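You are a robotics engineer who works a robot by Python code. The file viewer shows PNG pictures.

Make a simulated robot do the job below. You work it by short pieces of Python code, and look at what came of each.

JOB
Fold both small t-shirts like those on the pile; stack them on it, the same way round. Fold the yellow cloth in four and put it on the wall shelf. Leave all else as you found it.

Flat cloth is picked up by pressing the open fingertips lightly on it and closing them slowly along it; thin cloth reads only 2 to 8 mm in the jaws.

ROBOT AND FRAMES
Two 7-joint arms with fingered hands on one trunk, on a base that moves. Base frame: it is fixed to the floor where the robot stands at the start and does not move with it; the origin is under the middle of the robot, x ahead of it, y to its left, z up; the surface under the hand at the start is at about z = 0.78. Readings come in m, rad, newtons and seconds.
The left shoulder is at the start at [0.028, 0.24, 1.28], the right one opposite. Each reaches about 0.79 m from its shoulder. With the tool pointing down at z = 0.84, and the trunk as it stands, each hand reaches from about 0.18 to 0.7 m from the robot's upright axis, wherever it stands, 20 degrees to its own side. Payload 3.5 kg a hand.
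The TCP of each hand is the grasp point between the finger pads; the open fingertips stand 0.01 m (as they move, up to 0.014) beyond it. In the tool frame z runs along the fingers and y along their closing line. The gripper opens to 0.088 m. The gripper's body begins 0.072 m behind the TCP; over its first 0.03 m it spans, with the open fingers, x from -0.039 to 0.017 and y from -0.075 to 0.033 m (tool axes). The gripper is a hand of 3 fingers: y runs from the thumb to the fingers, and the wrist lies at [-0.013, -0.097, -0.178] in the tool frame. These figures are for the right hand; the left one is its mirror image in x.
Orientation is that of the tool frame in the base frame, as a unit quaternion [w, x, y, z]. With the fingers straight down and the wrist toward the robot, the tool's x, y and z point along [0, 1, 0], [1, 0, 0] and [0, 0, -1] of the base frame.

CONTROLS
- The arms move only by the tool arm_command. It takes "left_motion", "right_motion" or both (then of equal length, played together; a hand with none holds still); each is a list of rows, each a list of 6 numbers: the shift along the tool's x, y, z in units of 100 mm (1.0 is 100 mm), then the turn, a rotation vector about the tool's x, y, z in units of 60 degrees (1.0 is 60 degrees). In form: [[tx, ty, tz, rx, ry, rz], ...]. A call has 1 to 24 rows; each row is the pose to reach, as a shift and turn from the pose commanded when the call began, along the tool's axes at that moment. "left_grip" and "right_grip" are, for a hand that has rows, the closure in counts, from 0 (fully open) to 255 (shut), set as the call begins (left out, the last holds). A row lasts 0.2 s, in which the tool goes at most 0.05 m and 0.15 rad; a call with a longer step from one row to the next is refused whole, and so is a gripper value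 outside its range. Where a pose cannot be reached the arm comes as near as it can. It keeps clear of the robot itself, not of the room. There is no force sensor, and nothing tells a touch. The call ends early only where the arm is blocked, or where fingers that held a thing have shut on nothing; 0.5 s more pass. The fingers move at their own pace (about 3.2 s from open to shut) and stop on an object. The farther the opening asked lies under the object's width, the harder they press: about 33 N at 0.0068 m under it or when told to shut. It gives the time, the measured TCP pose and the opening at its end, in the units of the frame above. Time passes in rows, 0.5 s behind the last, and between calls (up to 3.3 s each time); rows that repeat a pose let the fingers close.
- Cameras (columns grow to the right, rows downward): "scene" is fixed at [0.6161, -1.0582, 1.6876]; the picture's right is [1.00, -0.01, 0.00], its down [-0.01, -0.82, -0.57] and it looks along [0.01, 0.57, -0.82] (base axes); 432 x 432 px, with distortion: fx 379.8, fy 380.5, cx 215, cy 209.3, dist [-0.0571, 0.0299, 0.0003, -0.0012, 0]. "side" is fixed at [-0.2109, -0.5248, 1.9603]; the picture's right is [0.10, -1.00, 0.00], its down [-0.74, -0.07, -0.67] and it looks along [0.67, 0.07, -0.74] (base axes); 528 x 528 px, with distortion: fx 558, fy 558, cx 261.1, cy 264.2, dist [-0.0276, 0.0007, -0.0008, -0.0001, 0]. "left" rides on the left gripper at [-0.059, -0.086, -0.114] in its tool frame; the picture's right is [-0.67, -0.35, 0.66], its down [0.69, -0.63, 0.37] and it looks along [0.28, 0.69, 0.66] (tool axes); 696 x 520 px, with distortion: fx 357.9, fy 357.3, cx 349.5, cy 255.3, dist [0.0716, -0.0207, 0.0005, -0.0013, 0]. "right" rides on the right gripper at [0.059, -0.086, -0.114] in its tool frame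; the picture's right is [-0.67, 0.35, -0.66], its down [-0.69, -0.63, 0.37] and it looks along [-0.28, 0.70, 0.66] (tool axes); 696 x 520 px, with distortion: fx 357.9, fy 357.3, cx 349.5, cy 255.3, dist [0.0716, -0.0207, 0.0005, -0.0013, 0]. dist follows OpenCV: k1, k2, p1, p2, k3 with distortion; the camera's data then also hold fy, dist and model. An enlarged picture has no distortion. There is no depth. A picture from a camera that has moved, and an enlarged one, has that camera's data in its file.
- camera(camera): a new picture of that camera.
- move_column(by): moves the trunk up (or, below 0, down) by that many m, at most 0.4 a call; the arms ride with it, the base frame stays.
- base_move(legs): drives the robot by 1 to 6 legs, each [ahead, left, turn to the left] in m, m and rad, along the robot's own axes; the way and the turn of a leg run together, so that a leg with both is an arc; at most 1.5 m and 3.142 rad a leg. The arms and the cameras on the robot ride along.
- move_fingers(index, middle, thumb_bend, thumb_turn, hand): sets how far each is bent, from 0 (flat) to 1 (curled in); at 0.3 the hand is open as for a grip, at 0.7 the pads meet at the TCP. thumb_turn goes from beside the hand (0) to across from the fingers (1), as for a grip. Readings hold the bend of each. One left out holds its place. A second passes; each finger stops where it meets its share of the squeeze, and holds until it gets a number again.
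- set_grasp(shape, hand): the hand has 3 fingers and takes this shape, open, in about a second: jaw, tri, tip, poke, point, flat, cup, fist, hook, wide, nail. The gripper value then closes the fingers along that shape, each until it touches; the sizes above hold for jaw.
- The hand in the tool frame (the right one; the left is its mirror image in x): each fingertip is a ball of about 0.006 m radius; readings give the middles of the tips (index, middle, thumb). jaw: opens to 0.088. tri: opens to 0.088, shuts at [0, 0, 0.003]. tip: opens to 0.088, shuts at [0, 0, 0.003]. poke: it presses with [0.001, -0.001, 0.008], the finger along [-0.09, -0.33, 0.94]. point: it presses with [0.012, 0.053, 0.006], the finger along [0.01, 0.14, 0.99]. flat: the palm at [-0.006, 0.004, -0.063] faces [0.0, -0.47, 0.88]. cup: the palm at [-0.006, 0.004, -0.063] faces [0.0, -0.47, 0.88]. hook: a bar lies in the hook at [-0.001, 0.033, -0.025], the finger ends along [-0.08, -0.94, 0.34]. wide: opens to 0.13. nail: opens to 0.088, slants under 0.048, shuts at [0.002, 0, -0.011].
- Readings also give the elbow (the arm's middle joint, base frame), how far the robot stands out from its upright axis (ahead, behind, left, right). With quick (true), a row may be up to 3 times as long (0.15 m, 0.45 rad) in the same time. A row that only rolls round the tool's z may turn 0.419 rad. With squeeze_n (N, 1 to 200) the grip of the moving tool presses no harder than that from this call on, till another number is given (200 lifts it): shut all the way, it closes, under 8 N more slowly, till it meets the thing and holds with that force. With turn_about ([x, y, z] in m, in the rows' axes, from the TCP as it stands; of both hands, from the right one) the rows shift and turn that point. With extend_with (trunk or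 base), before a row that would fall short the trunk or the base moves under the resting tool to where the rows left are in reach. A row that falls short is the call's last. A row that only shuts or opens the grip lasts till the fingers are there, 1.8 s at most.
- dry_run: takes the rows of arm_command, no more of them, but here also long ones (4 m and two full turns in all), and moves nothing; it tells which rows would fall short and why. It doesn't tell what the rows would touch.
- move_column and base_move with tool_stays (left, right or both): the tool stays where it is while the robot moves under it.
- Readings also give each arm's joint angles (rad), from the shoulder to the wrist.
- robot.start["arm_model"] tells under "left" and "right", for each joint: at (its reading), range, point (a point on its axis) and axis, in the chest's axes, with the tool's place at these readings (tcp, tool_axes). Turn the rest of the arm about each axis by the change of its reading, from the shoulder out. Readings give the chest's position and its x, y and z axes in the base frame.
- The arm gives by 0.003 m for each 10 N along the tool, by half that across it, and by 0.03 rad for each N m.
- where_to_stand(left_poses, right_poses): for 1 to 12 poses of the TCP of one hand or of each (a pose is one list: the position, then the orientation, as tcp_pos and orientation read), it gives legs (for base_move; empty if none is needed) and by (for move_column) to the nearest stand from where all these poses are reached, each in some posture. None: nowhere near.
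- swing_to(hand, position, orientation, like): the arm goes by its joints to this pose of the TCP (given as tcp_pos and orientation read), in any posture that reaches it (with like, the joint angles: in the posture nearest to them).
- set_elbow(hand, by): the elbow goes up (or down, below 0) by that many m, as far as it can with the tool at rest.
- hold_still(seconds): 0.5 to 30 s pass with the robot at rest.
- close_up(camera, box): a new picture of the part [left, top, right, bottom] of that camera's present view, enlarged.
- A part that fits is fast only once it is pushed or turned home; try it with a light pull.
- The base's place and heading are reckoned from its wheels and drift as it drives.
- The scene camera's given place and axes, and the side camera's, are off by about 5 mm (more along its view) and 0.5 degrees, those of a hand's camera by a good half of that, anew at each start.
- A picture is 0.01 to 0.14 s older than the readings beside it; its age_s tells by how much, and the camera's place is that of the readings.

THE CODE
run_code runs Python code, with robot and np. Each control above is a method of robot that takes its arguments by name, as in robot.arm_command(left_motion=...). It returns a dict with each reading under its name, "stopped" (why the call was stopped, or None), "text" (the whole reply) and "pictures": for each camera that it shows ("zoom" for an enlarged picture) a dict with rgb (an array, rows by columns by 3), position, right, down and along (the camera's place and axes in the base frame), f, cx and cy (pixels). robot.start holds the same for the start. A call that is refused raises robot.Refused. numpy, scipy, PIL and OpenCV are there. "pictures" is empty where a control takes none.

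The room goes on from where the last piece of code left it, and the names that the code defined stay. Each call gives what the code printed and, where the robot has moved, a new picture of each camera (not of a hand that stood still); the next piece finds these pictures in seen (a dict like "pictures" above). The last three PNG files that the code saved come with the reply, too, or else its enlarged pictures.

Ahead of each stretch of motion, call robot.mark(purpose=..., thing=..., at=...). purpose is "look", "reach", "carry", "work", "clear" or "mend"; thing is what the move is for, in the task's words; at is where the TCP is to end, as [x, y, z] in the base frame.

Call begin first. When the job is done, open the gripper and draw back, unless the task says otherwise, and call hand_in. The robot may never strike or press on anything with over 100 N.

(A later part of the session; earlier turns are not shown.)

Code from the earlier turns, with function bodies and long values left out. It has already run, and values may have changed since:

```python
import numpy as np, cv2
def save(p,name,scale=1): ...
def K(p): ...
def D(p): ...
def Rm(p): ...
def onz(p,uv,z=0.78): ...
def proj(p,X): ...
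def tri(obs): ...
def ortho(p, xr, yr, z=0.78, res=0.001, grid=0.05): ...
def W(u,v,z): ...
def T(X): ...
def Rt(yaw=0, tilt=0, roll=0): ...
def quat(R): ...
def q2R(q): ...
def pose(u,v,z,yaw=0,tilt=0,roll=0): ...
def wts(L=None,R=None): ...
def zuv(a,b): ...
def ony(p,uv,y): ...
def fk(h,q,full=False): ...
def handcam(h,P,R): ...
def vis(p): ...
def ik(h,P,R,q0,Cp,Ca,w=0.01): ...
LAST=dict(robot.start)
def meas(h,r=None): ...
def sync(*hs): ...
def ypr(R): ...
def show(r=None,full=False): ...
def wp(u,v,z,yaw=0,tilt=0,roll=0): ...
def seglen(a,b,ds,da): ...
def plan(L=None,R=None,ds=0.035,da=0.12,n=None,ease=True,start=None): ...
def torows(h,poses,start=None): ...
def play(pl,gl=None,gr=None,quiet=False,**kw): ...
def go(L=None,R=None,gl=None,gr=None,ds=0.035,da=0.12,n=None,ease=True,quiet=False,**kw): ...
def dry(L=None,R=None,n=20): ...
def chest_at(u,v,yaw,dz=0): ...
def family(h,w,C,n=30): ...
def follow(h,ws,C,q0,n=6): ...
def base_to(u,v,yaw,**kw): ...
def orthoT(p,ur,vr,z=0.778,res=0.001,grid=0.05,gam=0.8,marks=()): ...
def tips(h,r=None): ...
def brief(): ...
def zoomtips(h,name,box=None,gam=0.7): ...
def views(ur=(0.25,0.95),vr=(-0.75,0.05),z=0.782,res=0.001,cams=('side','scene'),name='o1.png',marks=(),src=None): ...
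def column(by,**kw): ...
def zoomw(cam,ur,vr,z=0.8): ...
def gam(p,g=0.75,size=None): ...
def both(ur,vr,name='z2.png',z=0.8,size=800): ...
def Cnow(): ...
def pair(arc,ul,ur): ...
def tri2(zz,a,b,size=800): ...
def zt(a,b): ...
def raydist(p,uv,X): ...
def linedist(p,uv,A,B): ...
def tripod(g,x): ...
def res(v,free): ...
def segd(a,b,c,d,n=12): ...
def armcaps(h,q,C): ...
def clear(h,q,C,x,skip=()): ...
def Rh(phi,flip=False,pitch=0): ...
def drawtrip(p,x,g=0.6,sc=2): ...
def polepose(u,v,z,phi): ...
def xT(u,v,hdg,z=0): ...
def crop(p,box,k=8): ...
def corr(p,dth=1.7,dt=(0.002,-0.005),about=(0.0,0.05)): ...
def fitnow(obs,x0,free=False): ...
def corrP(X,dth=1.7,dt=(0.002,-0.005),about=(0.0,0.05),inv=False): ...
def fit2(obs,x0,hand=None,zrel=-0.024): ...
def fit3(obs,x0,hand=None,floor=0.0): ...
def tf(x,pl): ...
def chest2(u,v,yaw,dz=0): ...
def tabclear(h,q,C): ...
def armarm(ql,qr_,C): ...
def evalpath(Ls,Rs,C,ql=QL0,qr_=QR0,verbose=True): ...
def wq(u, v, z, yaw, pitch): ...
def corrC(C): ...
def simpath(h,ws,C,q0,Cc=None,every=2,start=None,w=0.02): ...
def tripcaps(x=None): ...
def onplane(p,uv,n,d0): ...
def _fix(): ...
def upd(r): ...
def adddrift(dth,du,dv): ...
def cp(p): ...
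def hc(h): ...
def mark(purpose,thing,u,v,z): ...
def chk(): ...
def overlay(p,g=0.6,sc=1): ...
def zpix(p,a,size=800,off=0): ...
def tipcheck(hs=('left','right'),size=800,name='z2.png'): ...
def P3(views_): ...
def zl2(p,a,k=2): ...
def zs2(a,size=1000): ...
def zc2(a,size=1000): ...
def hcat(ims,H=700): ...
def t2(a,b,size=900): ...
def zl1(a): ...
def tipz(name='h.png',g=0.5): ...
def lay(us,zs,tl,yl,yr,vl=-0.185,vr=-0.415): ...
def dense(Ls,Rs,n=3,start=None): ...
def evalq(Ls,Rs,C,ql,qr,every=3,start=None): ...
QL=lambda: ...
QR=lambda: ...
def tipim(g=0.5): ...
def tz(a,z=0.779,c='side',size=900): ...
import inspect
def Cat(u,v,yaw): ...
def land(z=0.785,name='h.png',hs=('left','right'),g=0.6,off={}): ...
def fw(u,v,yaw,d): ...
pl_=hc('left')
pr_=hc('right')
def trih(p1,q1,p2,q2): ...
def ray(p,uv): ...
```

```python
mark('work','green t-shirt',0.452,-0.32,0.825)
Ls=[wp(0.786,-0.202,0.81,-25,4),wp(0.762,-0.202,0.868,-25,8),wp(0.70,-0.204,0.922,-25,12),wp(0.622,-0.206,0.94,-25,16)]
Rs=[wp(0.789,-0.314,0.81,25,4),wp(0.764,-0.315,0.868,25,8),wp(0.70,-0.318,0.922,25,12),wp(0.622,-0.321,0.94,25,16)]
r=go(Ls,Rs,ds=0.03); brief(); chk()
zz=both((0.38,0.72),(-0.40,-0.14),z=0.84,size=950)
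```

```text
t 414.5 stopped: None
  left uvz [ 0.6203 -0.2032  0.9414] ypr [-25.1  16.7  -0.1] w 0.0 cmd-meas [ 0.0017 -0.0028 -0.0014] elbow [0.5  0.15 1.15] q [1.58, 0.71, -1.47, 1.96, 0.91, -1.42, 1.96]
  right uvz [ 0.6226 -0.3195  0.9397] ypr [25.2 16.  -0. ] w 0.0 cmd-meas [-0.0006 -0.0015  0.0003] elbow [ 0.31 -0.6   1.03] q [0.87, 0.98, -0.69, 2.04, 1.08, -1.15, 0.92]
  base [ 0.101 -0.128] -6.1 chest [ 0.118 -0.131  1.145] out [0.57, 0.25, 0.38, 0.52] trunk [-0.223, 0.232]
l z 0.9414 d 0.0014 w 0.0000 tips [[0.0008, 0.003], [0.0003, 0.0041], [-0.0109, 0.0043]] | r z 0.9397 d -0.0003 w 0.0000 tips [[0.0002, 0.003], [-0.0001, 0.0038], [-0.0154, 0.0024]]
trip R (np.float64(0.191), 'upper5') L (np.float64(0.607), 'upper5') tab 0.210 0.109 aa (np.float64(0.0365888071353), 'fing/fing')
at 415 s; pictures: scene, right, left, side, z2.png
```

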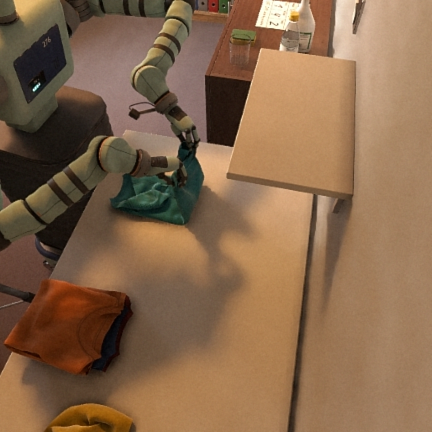

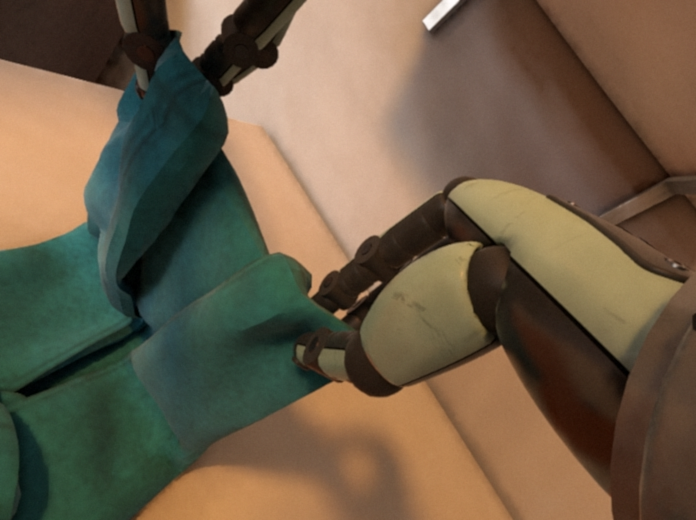

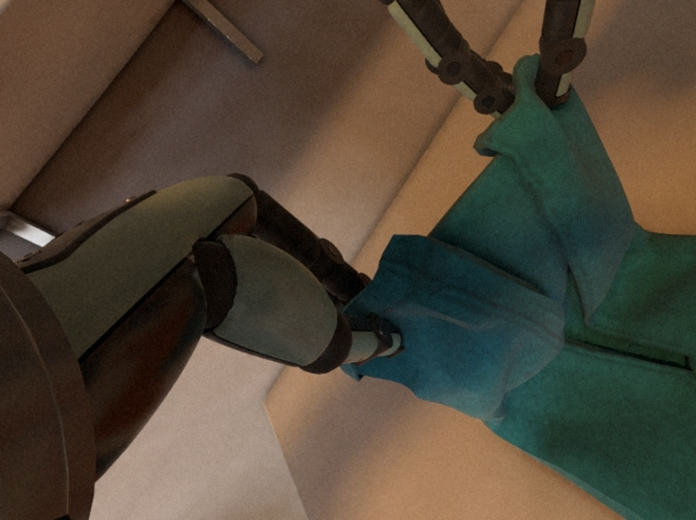

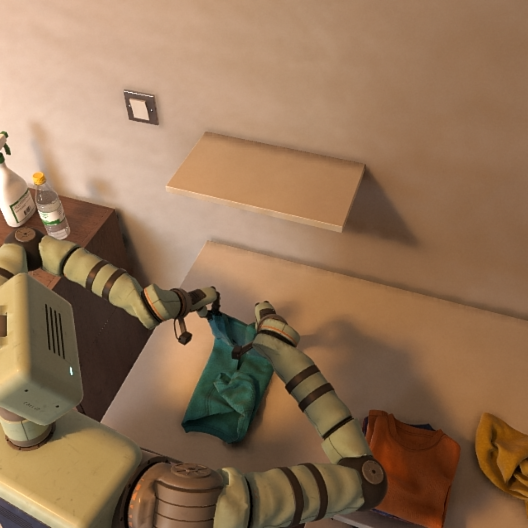

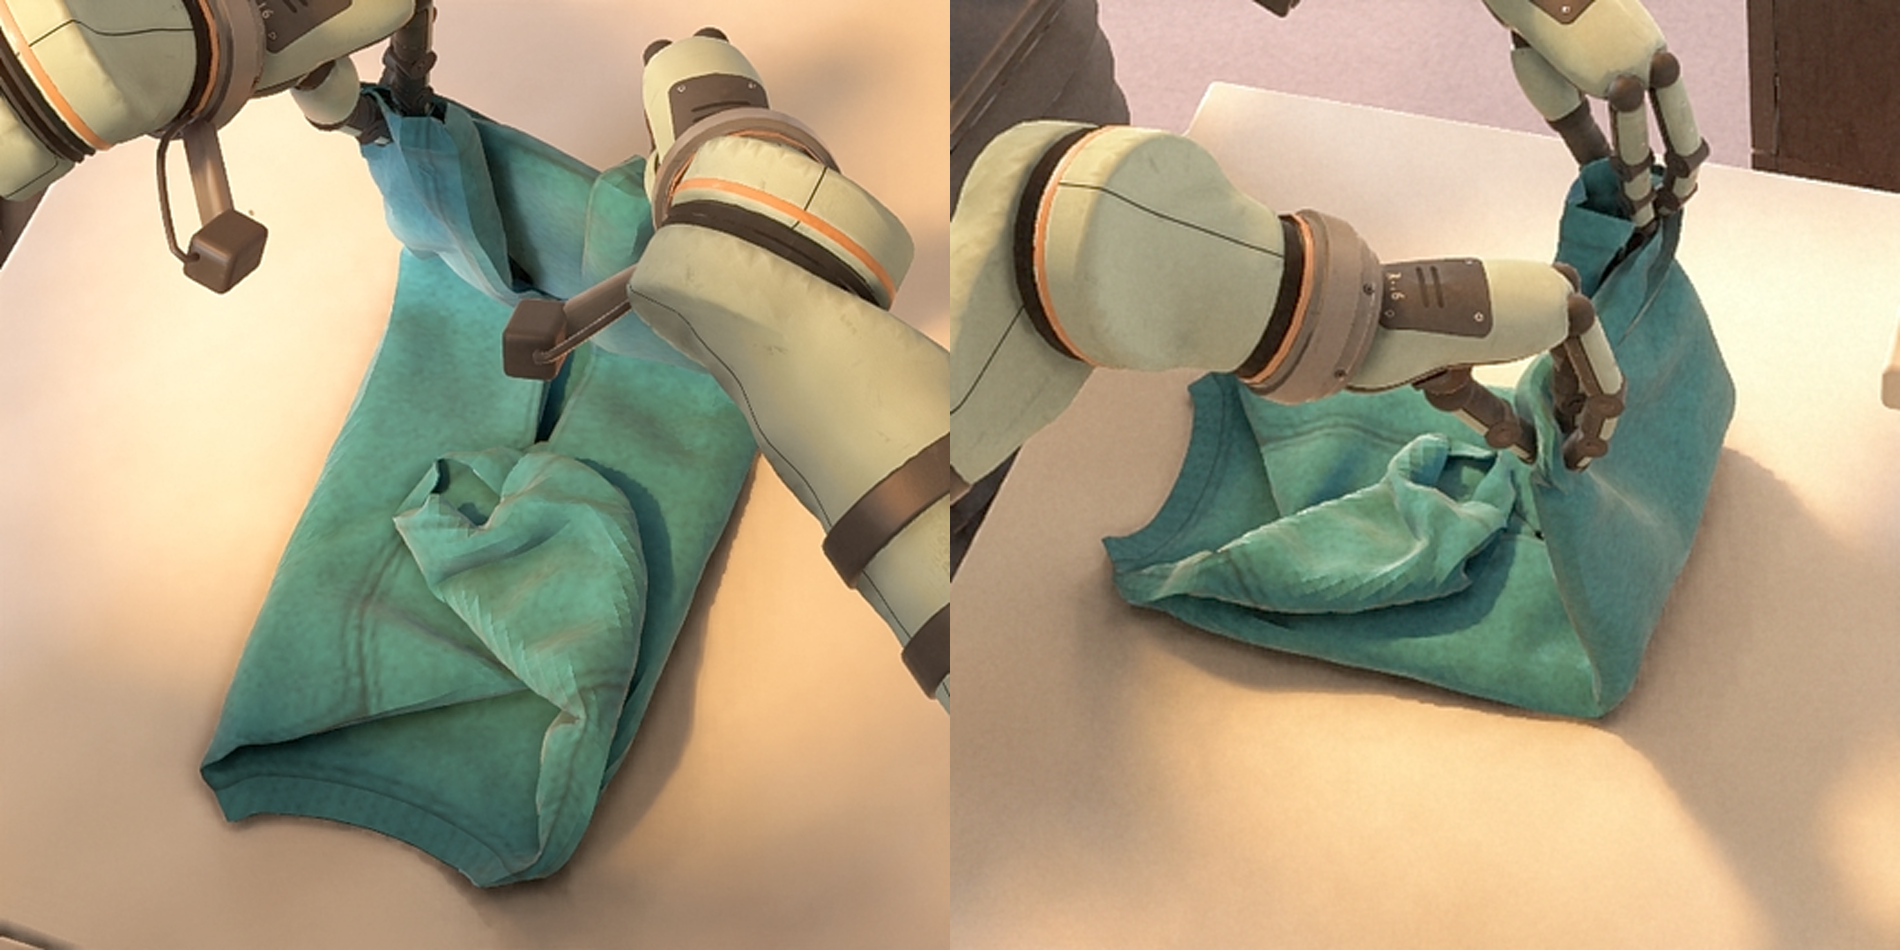

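```python
Ls=[wp(0.54,-0.210,0.922,-25,20),wp(0.48,-0.213,0.876,-25,24),wp(0.450,-0.215,0.828,-25,26)]
Rs=[wp(0.54,-0.323,0.922,25,20),wp(0.48,-0.324,0.876,25,24),wp(0.448,-0.325,0.828,25,26)]
evalq(Ls,Rs,Cnow(),QL(),QR())
r=go(Ls,Rs,ds=0.03); brief(); chk()
src=views((0.28,0.75),(-0.5,-0.05),res=0.0006,z=0.79)
```

```text
L [ 0.55 -0.21  0.92] e0.000 [ 1.5  0.6 -1.5  2.1  0.9 -1.7  2.2] el [0.5  0.14 1.12] tab 0.20 | R [ 0.55 -0.32  0.92] e0.000 [ 0.6  1.1 -0.6  2.3  0.9 -1.1  1. ] el [ 0.25 -0.63  1.02] trip 0.15 tab 0.11 | aa 0.033 fing/fing
 L [ 0.49 -0.21  0.88] e0.000 [ 1.4  0.5 -1.6  2.2  0.7 -2.   2.4] el [0.49 0.11 1.06] tab 0.15 | R [ 0.49 -0.32  0.88] e0.000 [ 0.3  1.1 -0.6  2.4  0.6 -1.   1. ] el [ 0.18 -0.63  0.99] trip 0.12 tab 0.11 | aa 0.031 fing/fing
 L [ 0.45 -0.22  0.83] e0.000 [ 1.2  0.4 -1.7  2.2  0.6 -2.1  2.5] el [0.47 0.1  1.  ] tab 0.09 | R [ 0.45 -0.32  0.83] e0.000 [ 0.   1.  -0.6  2.4  0.2 -0.8  1. ] el [ 0.11 -0.61  0.96] trip 0.08 tab 0.09 | aa 0.030 fing/fing
t 417.6 stopped: None
  left uvz [ 0.4486 -0.2123  0.8283] ypr [-25.2  26.3  -0. ] w 0.0 cmd-meas [ 0.0014 -0.0027 -0.0003] elbow [0.46 0.1  1.  ] q [1.21, 0.39, -1.75, 2.18, 0.54, -2.14, 2.55]
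  right uvz [ 0.4489 -0.3234  0.8279] ypr [24.9 25.8 -0.1] w 0.0 cmd-meas [-0.0009 -0.0016  0.0001] elbow [ 0.11 -0.62  0.96] q [0.04, 0.99, -0.62, 2.41, 0.18, -0.78, 1.0]
  base [ 0.101 -0.128] -6.1 chest [ 0.116 -0.131  1.146] out [0.42, 0.25, 0.34, 0.56] trunk [-0.223, 0.232]
l z 0.8283 d 0.0003 w 0.0000 tips [[0.0008, 0.003], [0.0003, 0.0041], [-0.0109, 0.0043]] | r z 0.8279 d -0.0001 w 0.0000 tips [[0.0002, 0.003], [-0.0001, 0.0038], [-0.0154, 0.0024]]
trip R (np.float64(0.081), 'upper0') L (np.float64(0.476), 'cam0') tab 0.090 0.091 aa (np.float64(0.031178871908968155), 'fing/fing')
at 418 s; pictures: scene, right, left, side, o1.png
```

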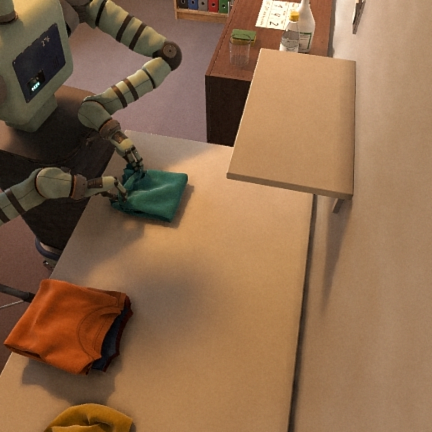

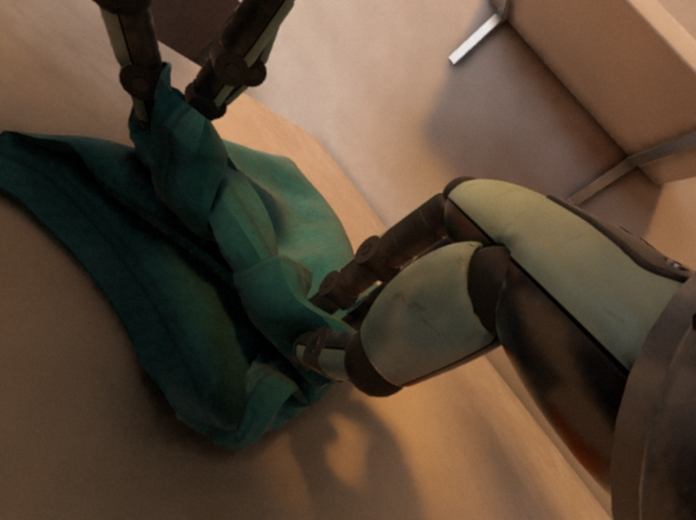

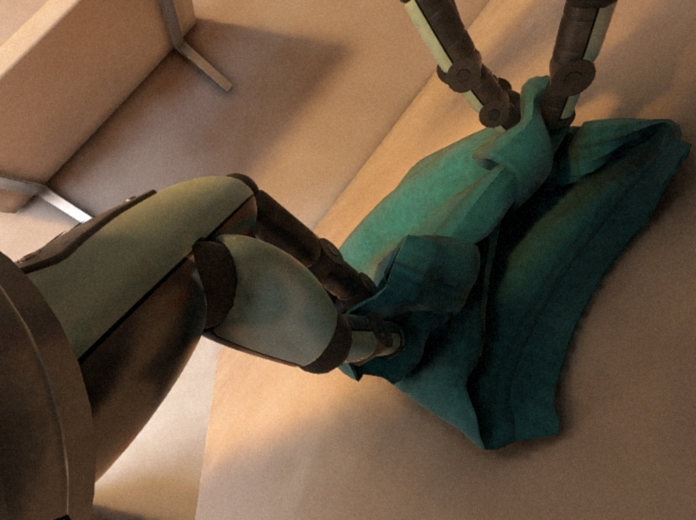

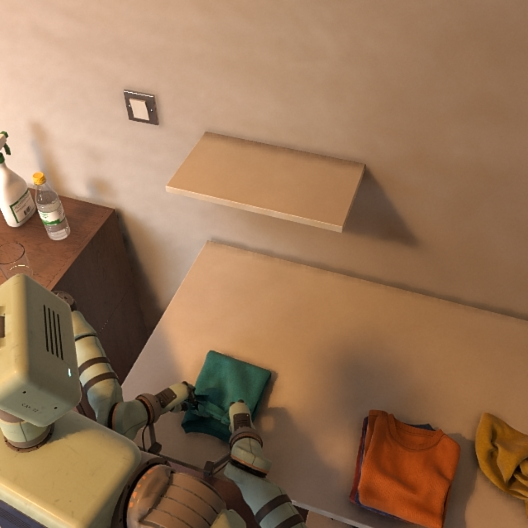

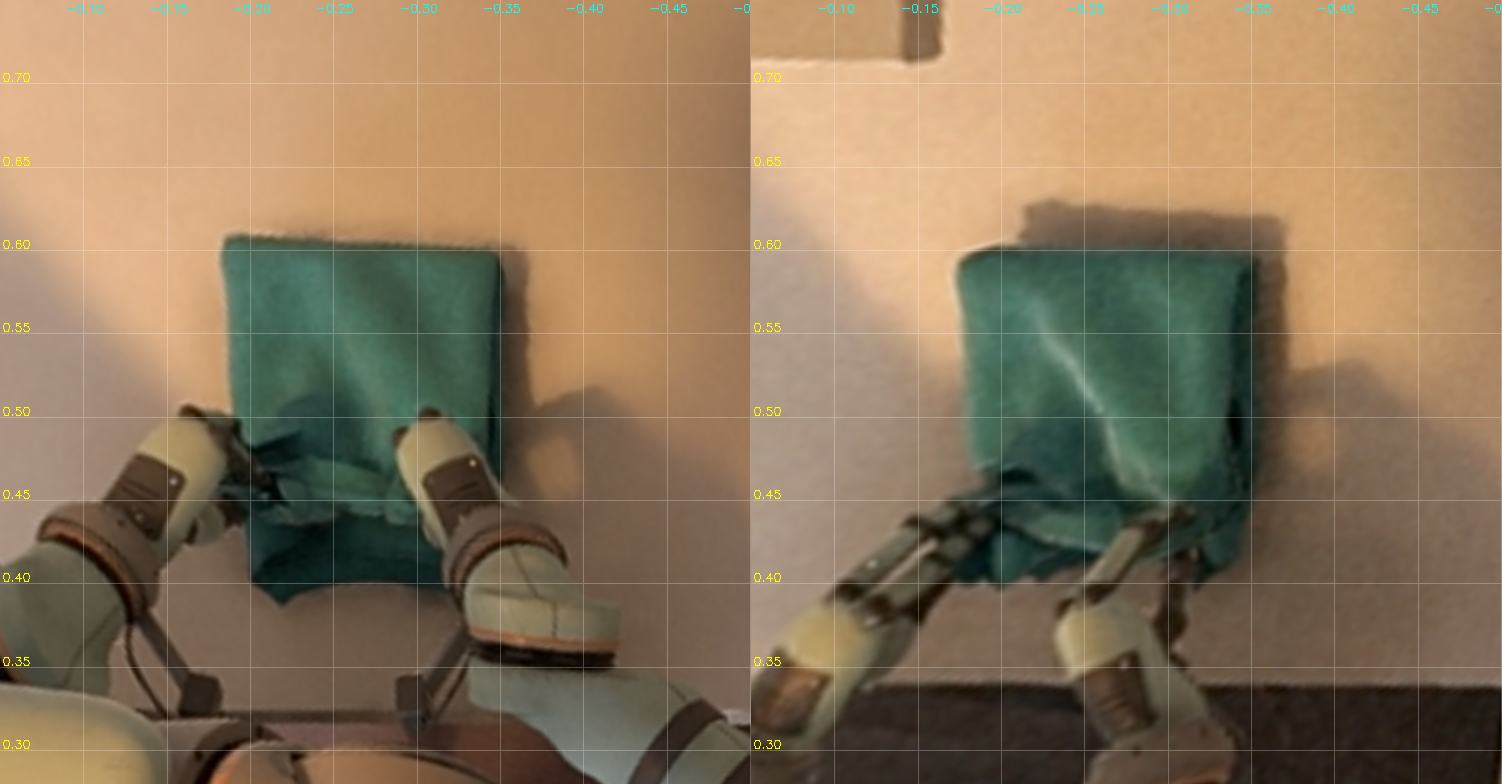

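```python
mark('clear','green t-shirt',0.43,-0.325,0.87)
r=go([wp(0.447,-0.215,0.817,-25,22),wp(0.432,-0.213,0.815,-25,14),wp(0.414,-0.210,0.816,-25,8)],[wp(0.446,-0.325,0.819,25,22),wp(0.431,-0.327,0.817,25,14),wp(0.413,-0.329,0.818,25,8)],gl=170,gr=170,n=7,ease=False); brief(); chk()
r=go([wp(0.412,-0.210,0.838,-25,4),wp(0.44,-0.208,0.872,-28,2)],[wp(0.411,-0.329,0.84,25,4),wp(0.44,-0.33,0.872,22,2)],n=4); chk()
zz=both((0.36,0.64),(-0.40,-0.14),z=0.80,size=950)
```

```text
t 420.7 stopped: None
  left uvz [ 0.4137 -0.2067  0.8156] ypr [-25.1   8.5   0. ] w 0.0299 cmd-meas [ 0.0003 -0.0033  0.0004] elbow [0.46 0.1  1.  ] q [1.2, 0.38, -1.62, 2.21, 0.89, -2.12, 2.47]
  right uvz [ 0.4141 -0.3277  0.8179] ypr [25.1  8.2 -0. ] w 0.0302 cmd-meas [-0.0011 -0.0013  0.0001] elbow [ 0.15 -0.63  0.98] q [0.22, 1.08, -0.72, 2.51, 0.59, -1.2, 1.09]
  base [ 0.101 -0.128] -6.1 chest [ 0.116 -0.131  1.146] out [0.42, 0.25, 0.34, 0.56] trunk [-0.223, 0.232]
l z 0.8156 d -0.0004 w 0.0299 tips [[0.0195, 0.0031], [0.0204, 0.0026], [-0.0211, 0.0035]] | r z 0.8179 d -0.0001 w 0.0302 tips [[0.0199, 0.0028], [0.021, 0.0036], [-0.0209, 0.0021]]
trip R (np.float64(0.114), 'upper6') L (np.float64(0.473), 'cam0') tab 0.115 0.118 aa (np.float64(0.04098946706390092), 'fing/fing')
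t 421.4 stopped: None
  left uvz [ 0.4122 -0.2061  0.8288] ypr [-25.1   6.1  -0.1] w 0.0299 cmd-meas [ 0.0278 -0.0019  0.0432] elbow [0.47 0.1  1.01] q [1.22, 0.38, -1.57, 2.23, 0.99, -2.14, 2.46]
  right uvz [ 0.4129 -0.3266  0.8273] ypr [25.2  6.6  0.1] w 0.0302 cmd-meas [ 0.0271 -0.0034  0.0447] elbow [ 0.09 -0.53  0.89] q [-0.04, 0.6, -0.32, 2.52, 0.87, -1.53, 0.63]
  base [ 0.101 -0.128] -6.1 chest [ 0.115 -0.13   1.145] out [0.42, 0.25, 0.34, 0.48] trunk [-0.223, 0.232]
trip R (np.float64(0.073), 'fore0') L (np.float64(0.479), 'cam0') tab 0.131 0.130 aa (np.float64(0.039720615177095825), 'palm/palm')
at 422 s; pictures: scene, right, left, side, z2.png
```

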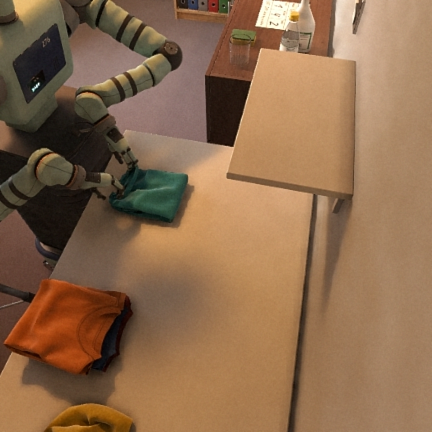

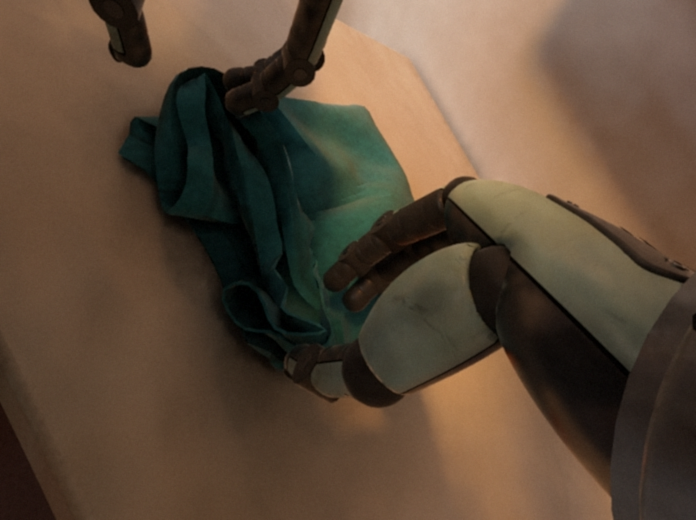

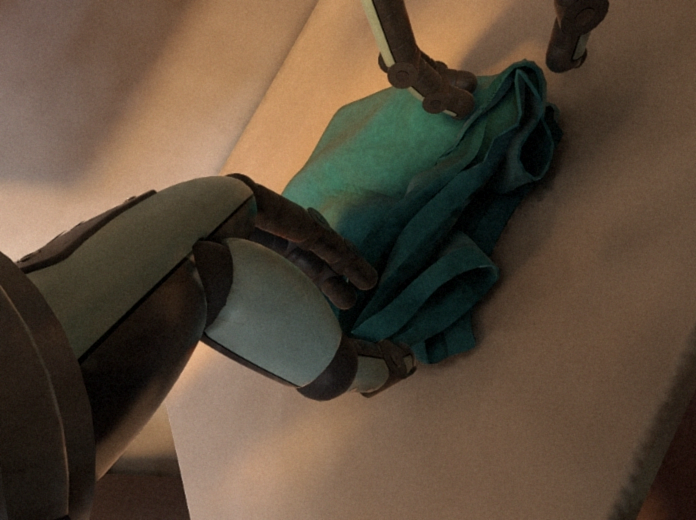

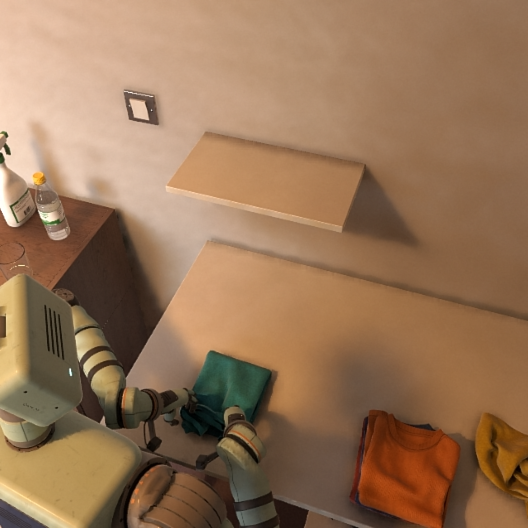

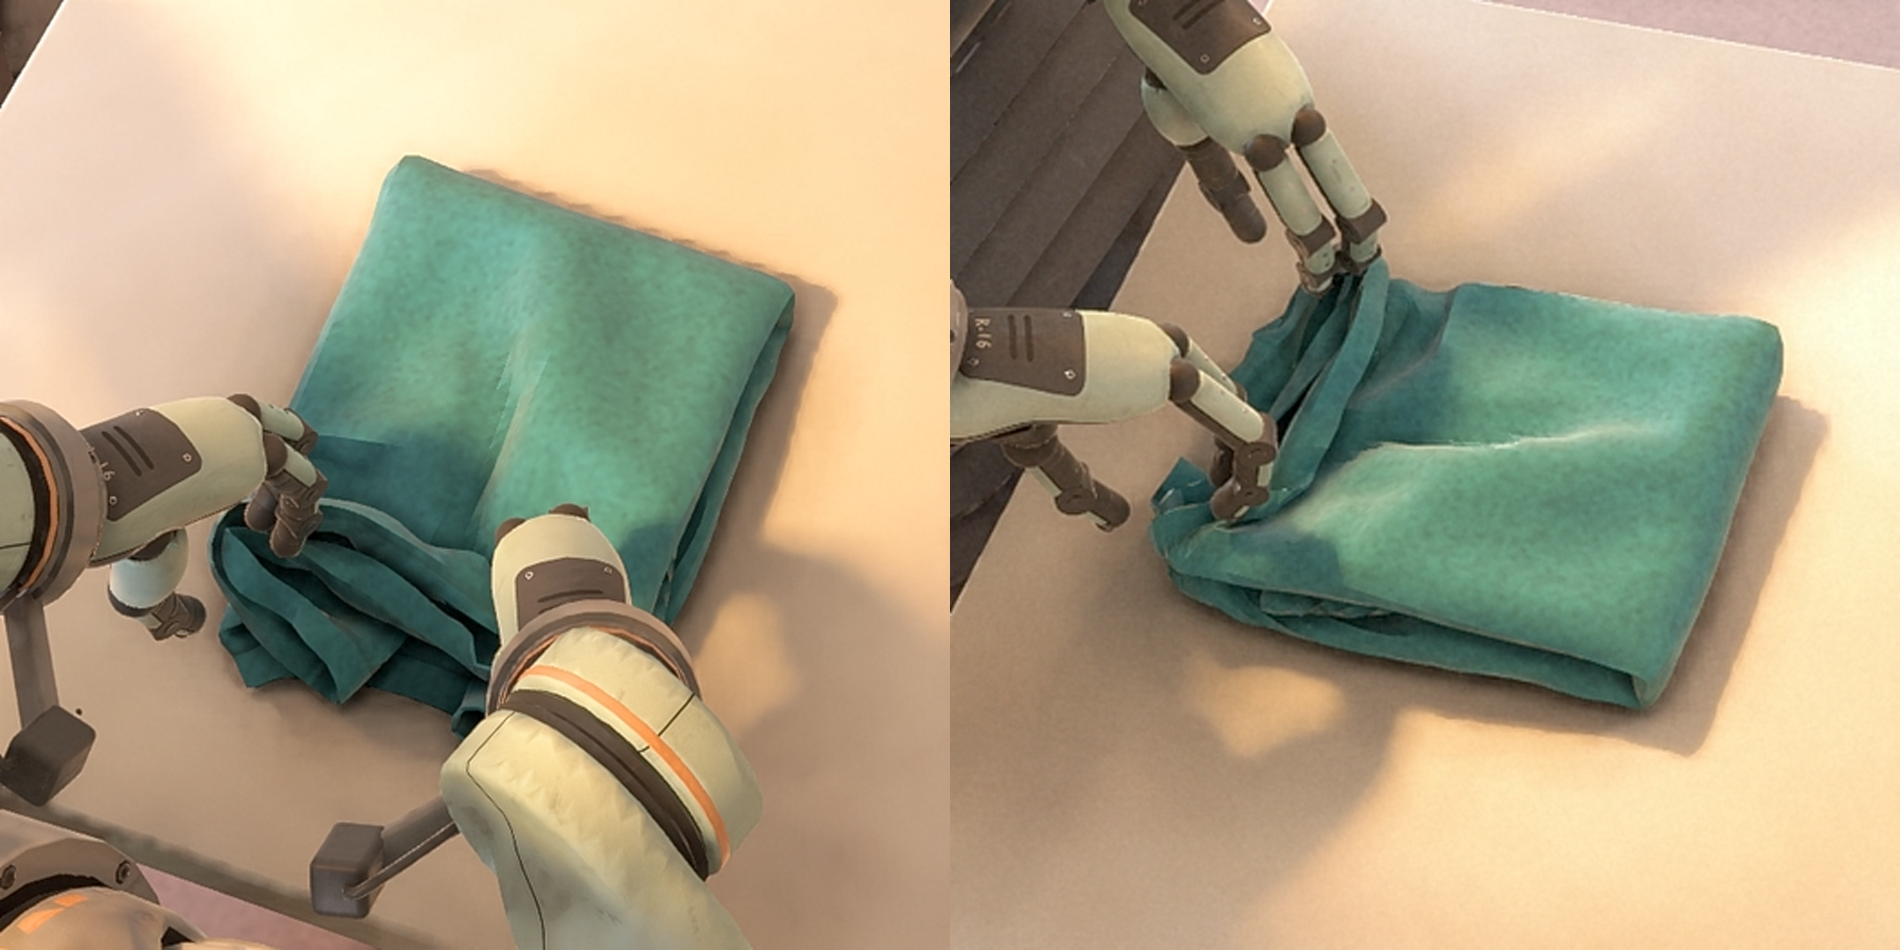

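```python
print(LAST['text'][:600])
sync()
Ls=[wp(0.416,-0.207,0.848,-25,-3),wp(0.46,-0.207,0.872,-30,-2),wp(0.53,-0.207,0.875,-38,2)]
Rs=[wp(0.418,-0.328,0.846,25,-5),wp(0.46,-0.330,0.872,20,-3),wp(0.53,-0.335,0.875,10,2)]
evalq(Ls,Rs,Cnow(),QL(),QR(),every=1)
```

```text
t: 421.4
left_tcp_pos: [0.3504, -0.2958, 0.8288]
left_orientation: [0.048, 0.903, 0.426, 0.022]
left_width: 0.0299
left_shape: jaw
left_bend: [0.57, 0.57, 0.57, 1.0]
left_fingertips: [[-0.0054, 0.0195, 0.0031], [0.0088, 0.0204, 0.0026], [0.0005, -0.0211, 0.0035]]
left_joint angles: [1.216, 0.382, -1.569, 2.232, 0.99, -2.136, 2.461]
left_elbow: [0.478, -0.016, 1.01]
right_tcp_pos: [0.3211, -0.4126, 0.8273]
right_orientation: [0.036, 0.636, 0.769, 0.045]
right_width: 0.0302
right_shape: jaw
right_bend: [0.57, 0.57, 0.56, 1.0]
right_fingertips: [[0.0049, 0.0199, 0.0028], [-0.0088, 0.021, 0.0036],
 L [ 0.41 -0.21  0.84] e0.000 [ 1.2  0.4 -1.5  2.2  1.1 -2.1  2.4] el [0.47 0.1  1.02] tab 0.14 | R [ 0.41 -0.33  0.83] e0.000 [ 0.   0.6 -0.3  2.5  1.  -1.7  0.7] el [ 0.11 -0.54  0.89] trip 0.09 tab 0.14 | aa 0.035 palm/palm
 L [ 0.41 -0.21  0.84] e0.000 [ 1.3  0.4 -1.5  2.2  1.2 -2.1  2.4] el [0.47 0.1  1.02] tab 0.15 | R [ 0.42 -0.33  0.84] e0.000 [ 0.1  0.6 -0.3  2.5  1.1 -1.8  0.9] el [ 0.14 -0.54  0.89] trip 0.10 tab 0.13 | aa 0.030 palm/palm
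 L [ 0.42 -0.21  0.85] e0.000 [ 1.3  0.4 -1.4  2.2  1.2 -2.1  2.4] el [0.48 0.1  1.03] tab 0.16 | R [ 0.42 -0.33  0.85] e0.000 [ 0.2  0.6 -0.4  2.5  1.2 -2.   1. ] el [ 0.16 -0.55  0.9 ] trip 0.13 tab 0.12 | aa 0.026 palm/palm
 L [ 0.43 -0.21  0.86] e0.000 [ 1.3  0.4 -1.4  2.2  1.2 -2.   2.3] el [0.48 0.11 1.04] tab 0.17 | R [ 0.44 -0.33  0.86] e0.000 [ 0.3  0.6 -0.3  2.5  1.2 -2.   1. ] el [ 0.18 -0.54  0.9 ] trip 0.14 tab 0.11 | aa 0.027 palm/palm
 L [ 0.45 -0.21  0.87] e0.000 [ 1.3  0.5 -1.4  2.2  1.2 -1.9  2.1] el [0.48 0.12 1.05] tab 0.18 | R [ 0.45 -0.33  0.87] e0.000 [ 0.3  0.6 -0.3  2.4  1.3 -2.   1.1] el [ 0.2  -0.54  0.9 ] trip 0.16 tab 0.10 | aa 0.029 palm/palm
 L [ 0.47 -0.21  0.87] e0.000 [ 1.3  0.5 -1.3  2.1  1.2 -1.8  2. ] el [0.49 0.13 1.05] tab 0.18 | R [ 0.47 -0.33  0.87] e0.000 [ 0.4  0.6 -0.3  2.4  1.2 -2.   1.1] el [ 0.21 -0.54  0.9 ] trip 0.17 tab 0.09 | aa 0.031 palm/palm
 L [ 0.49 -0.21  0.87] e0.000 [ 1.3  0.5 -1.3  2.1  1.1 -1.7  1.9] el [0.48 0.14 1.05] tab 0.18 | R [ 0.49 -0.33  0.87] e0.000 [ 0.4  0.6 -0.3  2.3  1.2 -2.   1.1] el [ 0.22 -0.53  0.9 ] trip 0.18 tab 0.09 | aa 0.034 palm/palm
 L [ 0.51 -0.21  0.87] e0.000 [ 1.3  0.6 -1.3  2.1  1.1 -1.6  1.8] el [0.48 0.14 1.06] tab 0.18 | R [ 0.51 -0.33  0.87] e0.000 [ 0.4  0.6 -0.3  2.3  1.1 -2.   1.1] el [ 0.23 -0.53  0.9 ] trip 0.18 tab 0.08 | aa 0.038 palm/palm
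 L [ 0.53 -0.21  0.88] e0.000 [ 1.3  0.6 -1.3  2.   1.1 -1.5  1.6] el [0.48 0.15 1.06] tab 0.18 | R [ 0.53 -0.34  0.88] e0.000 [ 0.4  0.5 -0.3  2.2  1.1 -2.   1.1] el [ 0.24 -0.52  0.9 ] trip 0.18 tab 0.08 | aa 0.040 palm/palm
at 422 s; pictures: none, as the robot has not moved
```

```python
mark('reach','green t-shirt',0.59,-0.325,0.79)
Ls=[wp(0.416,-0.207,0.848,-25,-3),wp(0.46,-0.207,0.868,-26,-2),wp(0.55,-0.209,0.865,-28,2),wp(0.592,-0.210,0.842,-28,2)]
Rs=[wp(0.418,-0.328,0.846,25,-5),wp(0.46,-0.330,0.868,22,-3),wp(0.55,-0.326,0.865,17,2),wp(0.590,-0.324,0.842,16,2)]
r=go(Ls,Rs,gl=120,gr=120); chk(); sync(); land(z=0.80)
```

```text
t 424.1 stopped: None
  left uvz [ 0.5925 -0.2104  0.8425] ypr [-28.1   2.2  -0.1] w 0.0446 cmd-meas [-0.0005  0.0004 -0.0005] elbow [0.48 0.14 1.05] q [1.28, 0.55, -1.31, 1.78, 0.98, -1.44, 1.66]
  right uvz [ 0.5899 -0.3252  0.8407] ypr [15.9  1.5 -0.1] w 0.0454 cmd-meas [0.0001 0.0012 0.0013] elbow [ 0.26 -0.48  0.89] q [0.52, 0.4, -0.3, 1.96, 0.95, -1.76, 0.76]
  base [ 0.101 -0.128] -6.1 chest [ 0.117 -0.131  1.146] out [0.56, 0.25, 0.36, 0.4] trunk [-0.223, 0.232]
trip R (np.float64(0.186), 'upper5') L (np.float64(0.603), 'cam0') tab 0.148 0.067 aa (np.float64(0.02352367819540284), 'cam/cam')
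at 424 s; pictures: scene, right, left, side, h.png
```

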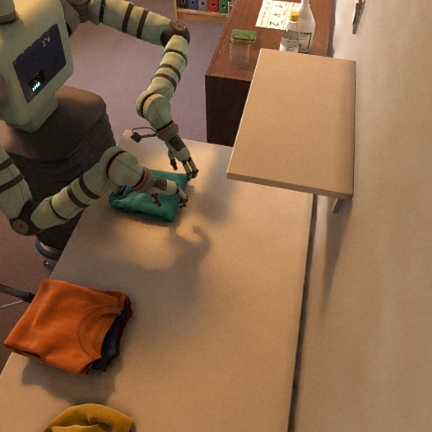

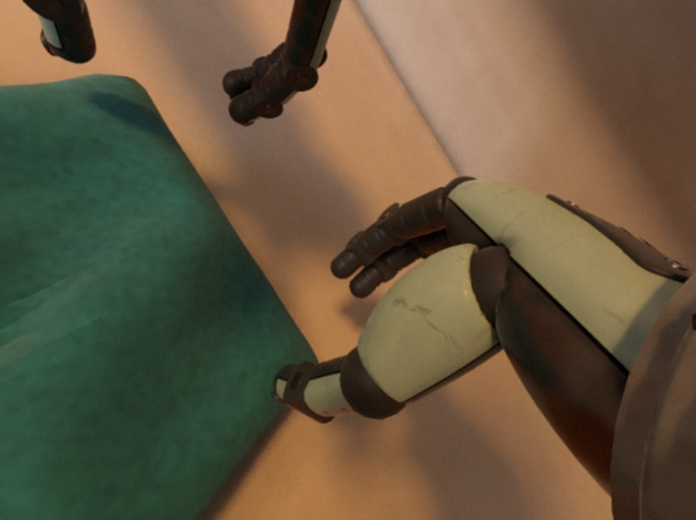

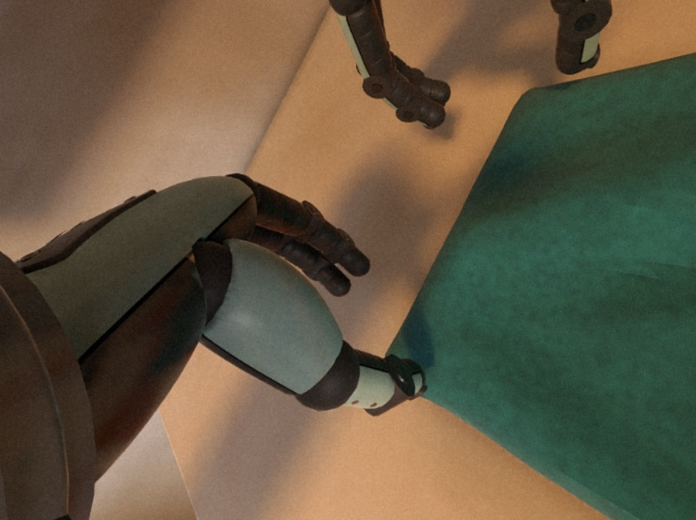

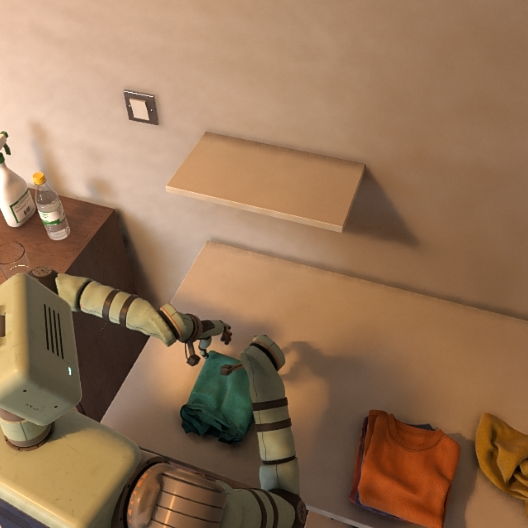

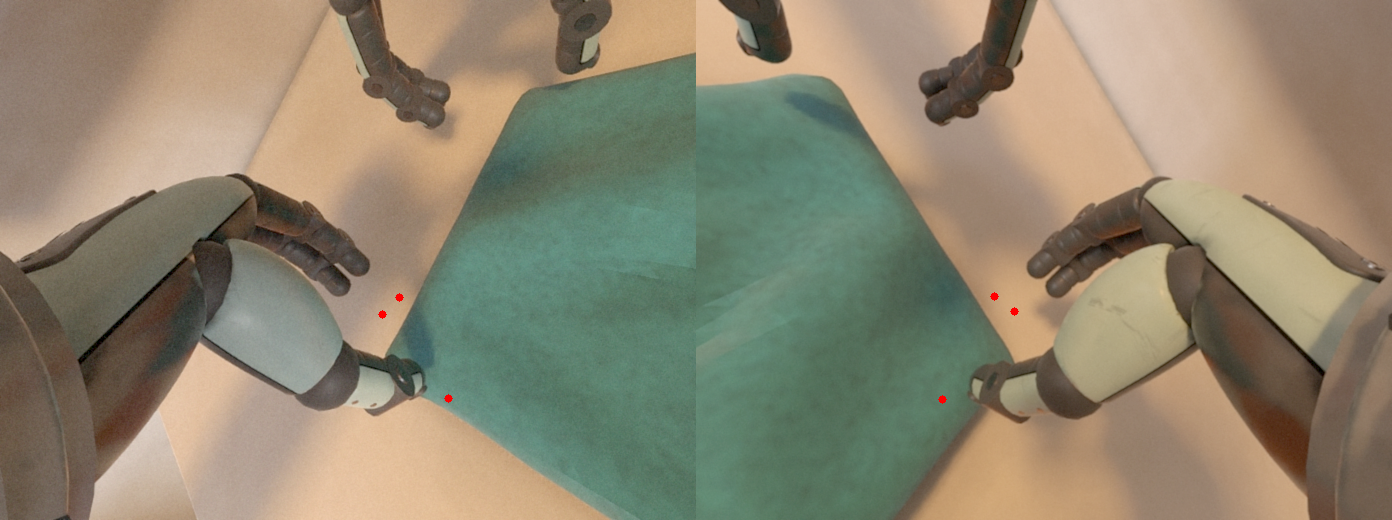

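```python
r=go([wp(0.591,-0.216,0.815,-26,-3),wp(0.590,-0.216,0.792,-26,-5)],[wp(0.590,-0.323,0.815,21,-3),wp(0.589,-0.323,0.792,21,-5)],n=5); brief(); chk()
r=go([wp(*fw(0.590,-0.216,-26,-0.009),0.7915,-26,-4)],[wp(*fw(0.589,-0.323,21,-0.009),0.7915,21,-4)],gl=255,gr=255,n=9,ease=False,squeeze_n=12); brief(); tipz()
```

```text
t 425.6 stopped: None
  left uvz [ 0.5898 -0.2164  0.7932] ypr [-26.1  -5.2   0.1] w 0.0454 cmd-meas [ 0.0002  0.0004 -0.0012] elbow [0.48 0.11 1.03] q [1.26, 0.45, -1.35, 1.59, 1.05, -1.4, 1.6]
  right uvz [ 0.5891 -0.3229  0.7936] ypr [21.  -5.  -0.2] w 0.0454 cmd-meas [-0.0001 -0.0001 -0.0016] elbow [ 0.27 -0.48  0.89] q [0.53, 0.4, -0.35, 1.79, 0.99, -1.7, 0.64]
  base [ 0.101 -0.128] -6.1 chest [ 0.116 -0.13   1.146] out [0.57, 0.25, 0.34, 0.4] trunk [-0.223, 0.232]
l z 0.7932 d 0.0012 w 0.0454 tips [[0.0291, 0.0033], [0.0292, 0.0037], [-0.0293, 0.0016]] | r z 0.7936 d 0.0016 w 0.0454 tips [[0.0284, 0.0037], [0.0301, 0.0043], [-0.0302, 0.0022]]
trip R (np.float64(0.186), 'upper5') L (np.float64(0.587), 'cam0') tab 0.110 0.066 aa (np.float64(0.008251816322723038), 'cam/cam')
t 428.1 stopped: None
  left uvz [ 0.5821 -0.2128  0.7943] ypr [-26.   -4.3   0.1] w 0.0054 cmd-meas [-0.0002  0.0007 -0.0028] elbow [0.48 0.12 1.03] q [1.25, 0.46, -1.35, 1.64, 1.02, -1.42, 1.63]
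  right uvz [ 0.5818 -0.3253  0.7945] ypr [21.1 -4.1  0. ] w 0.005 cmd-meas [-0.0012 -0.0009 -0.003 ] elbow [ 0.26 -0.48  0.89] q [0.51, 0.41, -0.35, 1.83, 0.99, -1.69, 0.64]
  base [ 0.101 -0.128] -6.1 chest [ 0.116 -0.13   1.146] out [0.54, 0.25, 0.34, 0.41] trunk [-0.223, 0.232]
l z 0.7943 d 0.0028 w 0.0054 tips [[0.0014, 0.0026], [0.0019, 0.0026], [-0.0212, 0.0032]] | r z 0.7945 d 0.0030 w 0.0050 tips [[0.0032, 0.0042], [0.0001, 0.0033], [-0.0221, 0.0027]]
at 429 s; pictures: scene, right, left, side, h.png
```

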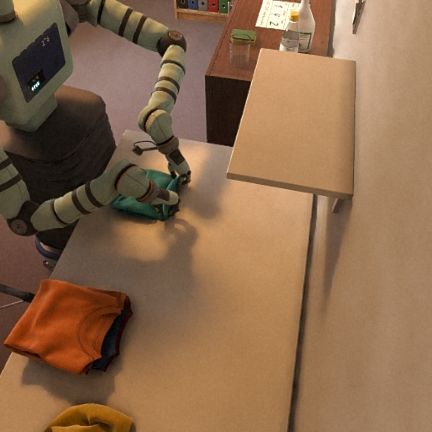

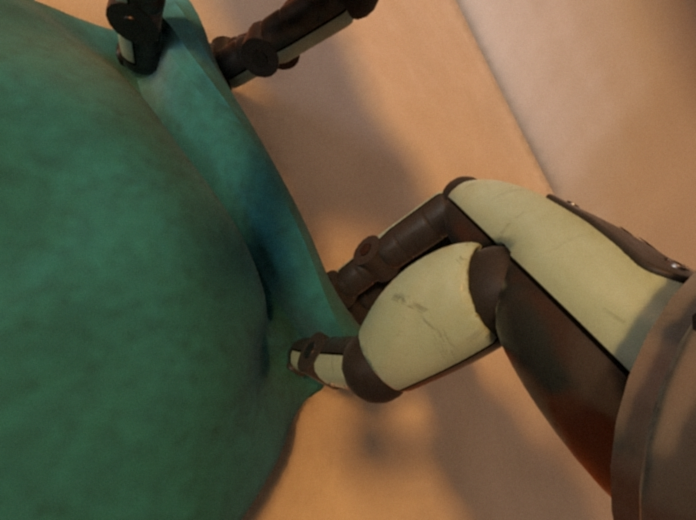

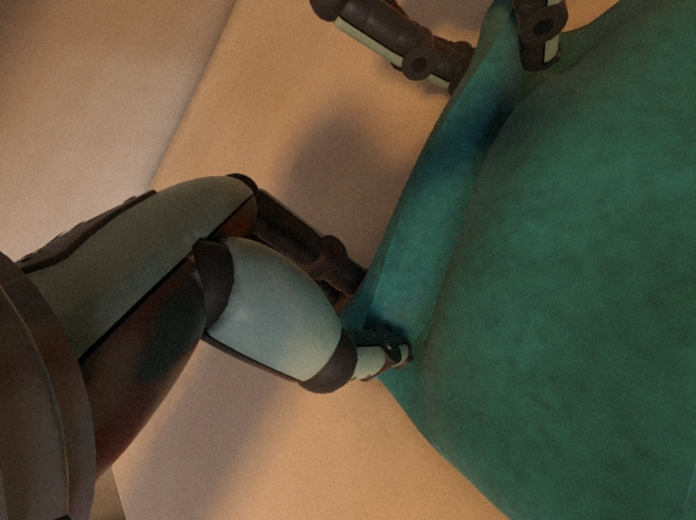

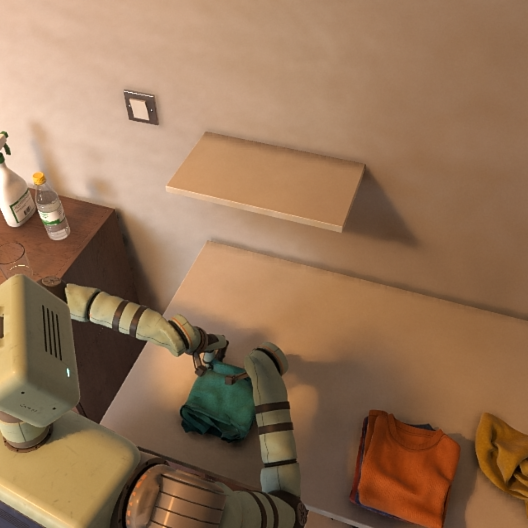

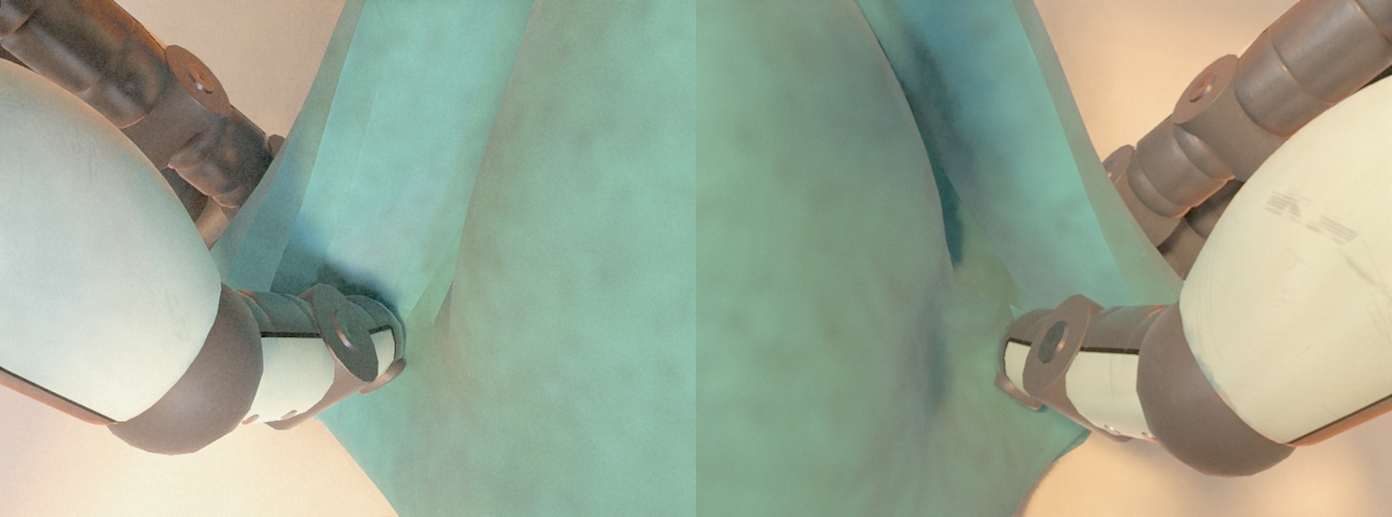

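```python
Ls=[wp(0.580,-0.212,0.83,-26,0),wp(0.575,-0.212,0.92,-27,6),wp(0.585,-0.212,1.0,-28,12),wp(0.61,-0.212,1.05,-30,18)]
Rs=[wp(0.580,-0.327,0.83,21,0),wp(0.575,-0.329,0.92,19,6),wp(0.585,-0.329,1.0,17,12),wp(0.61,-0.329,1.05,15,18)]
ql,qr=evalq(Ls,Rs,Cnow(),QL(),QR())
zz=both((0.33,0.60),(-0.81,-0.56),z=0.85,size=950)
```

```text
L [ 0.58 -0.21  0.86] e0.000 [ 1.3  0.5 -1.3  1.8  1.  -1.5  1.7] el [0.49 0.13 1.05] tab 0.16 | R [ 0.58 -0.33  0.86] e0.000 [ 0.5  0.5 -0.3  2.   1.1 -1.8  0.7] el [ 0.26 -0.49  0.9 ] trip 0.18 tab 0.07 | aa 0.028 palm/palm
 L [ 0.58 -0.21  0.92] e0.000 [ 1.4  0.6 -1.2  2.   1.1 -1.6  1.8] el [0.49 0.14 1.09] tab 0.22 | R [ 0.58 -0.33  0.92] e0.000 [ 0.6  0.5 -0.2  2.1  1.2 -1.9  0.9] el [ 0.28 -0.5   0.91] trip 0.19 tab 0.06 | aa 0.035 palm/palm
 L [ 0.58 -0.21  0.99] e0.000 [ 1.5  0.6 -1.2  2.   1.2 -1.7  1.8] el [0.5  0.15 1.12] tab 0.22 | R [ 0.58 -0.33  0.99] e0.000 [ 0.7  0.5 -0.2  2.2  1.3 -2.   1. ] el [ 0.31 -0.51  0.94] trip 0.19 tab 0.06 | aa 0.037 fing/fing
 L [ 0.61 -0.21  1.05] e0.000 [ 1.5  0.7 -1.1  2.   1.2 -1.6  1.7] el [0.5  0.16 1.15] tab 0.21 | R [ 0.61 -0.33  1.05] e0.000 [ 0.8  0.5 -0.1  2.2  1.3 -2.   1.1] el [ 0.34 -0.5   0.96] trip 0.19 tab 0.07 | aa 0.037 fing/fing
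at 434 s; pictures: z2.png
```

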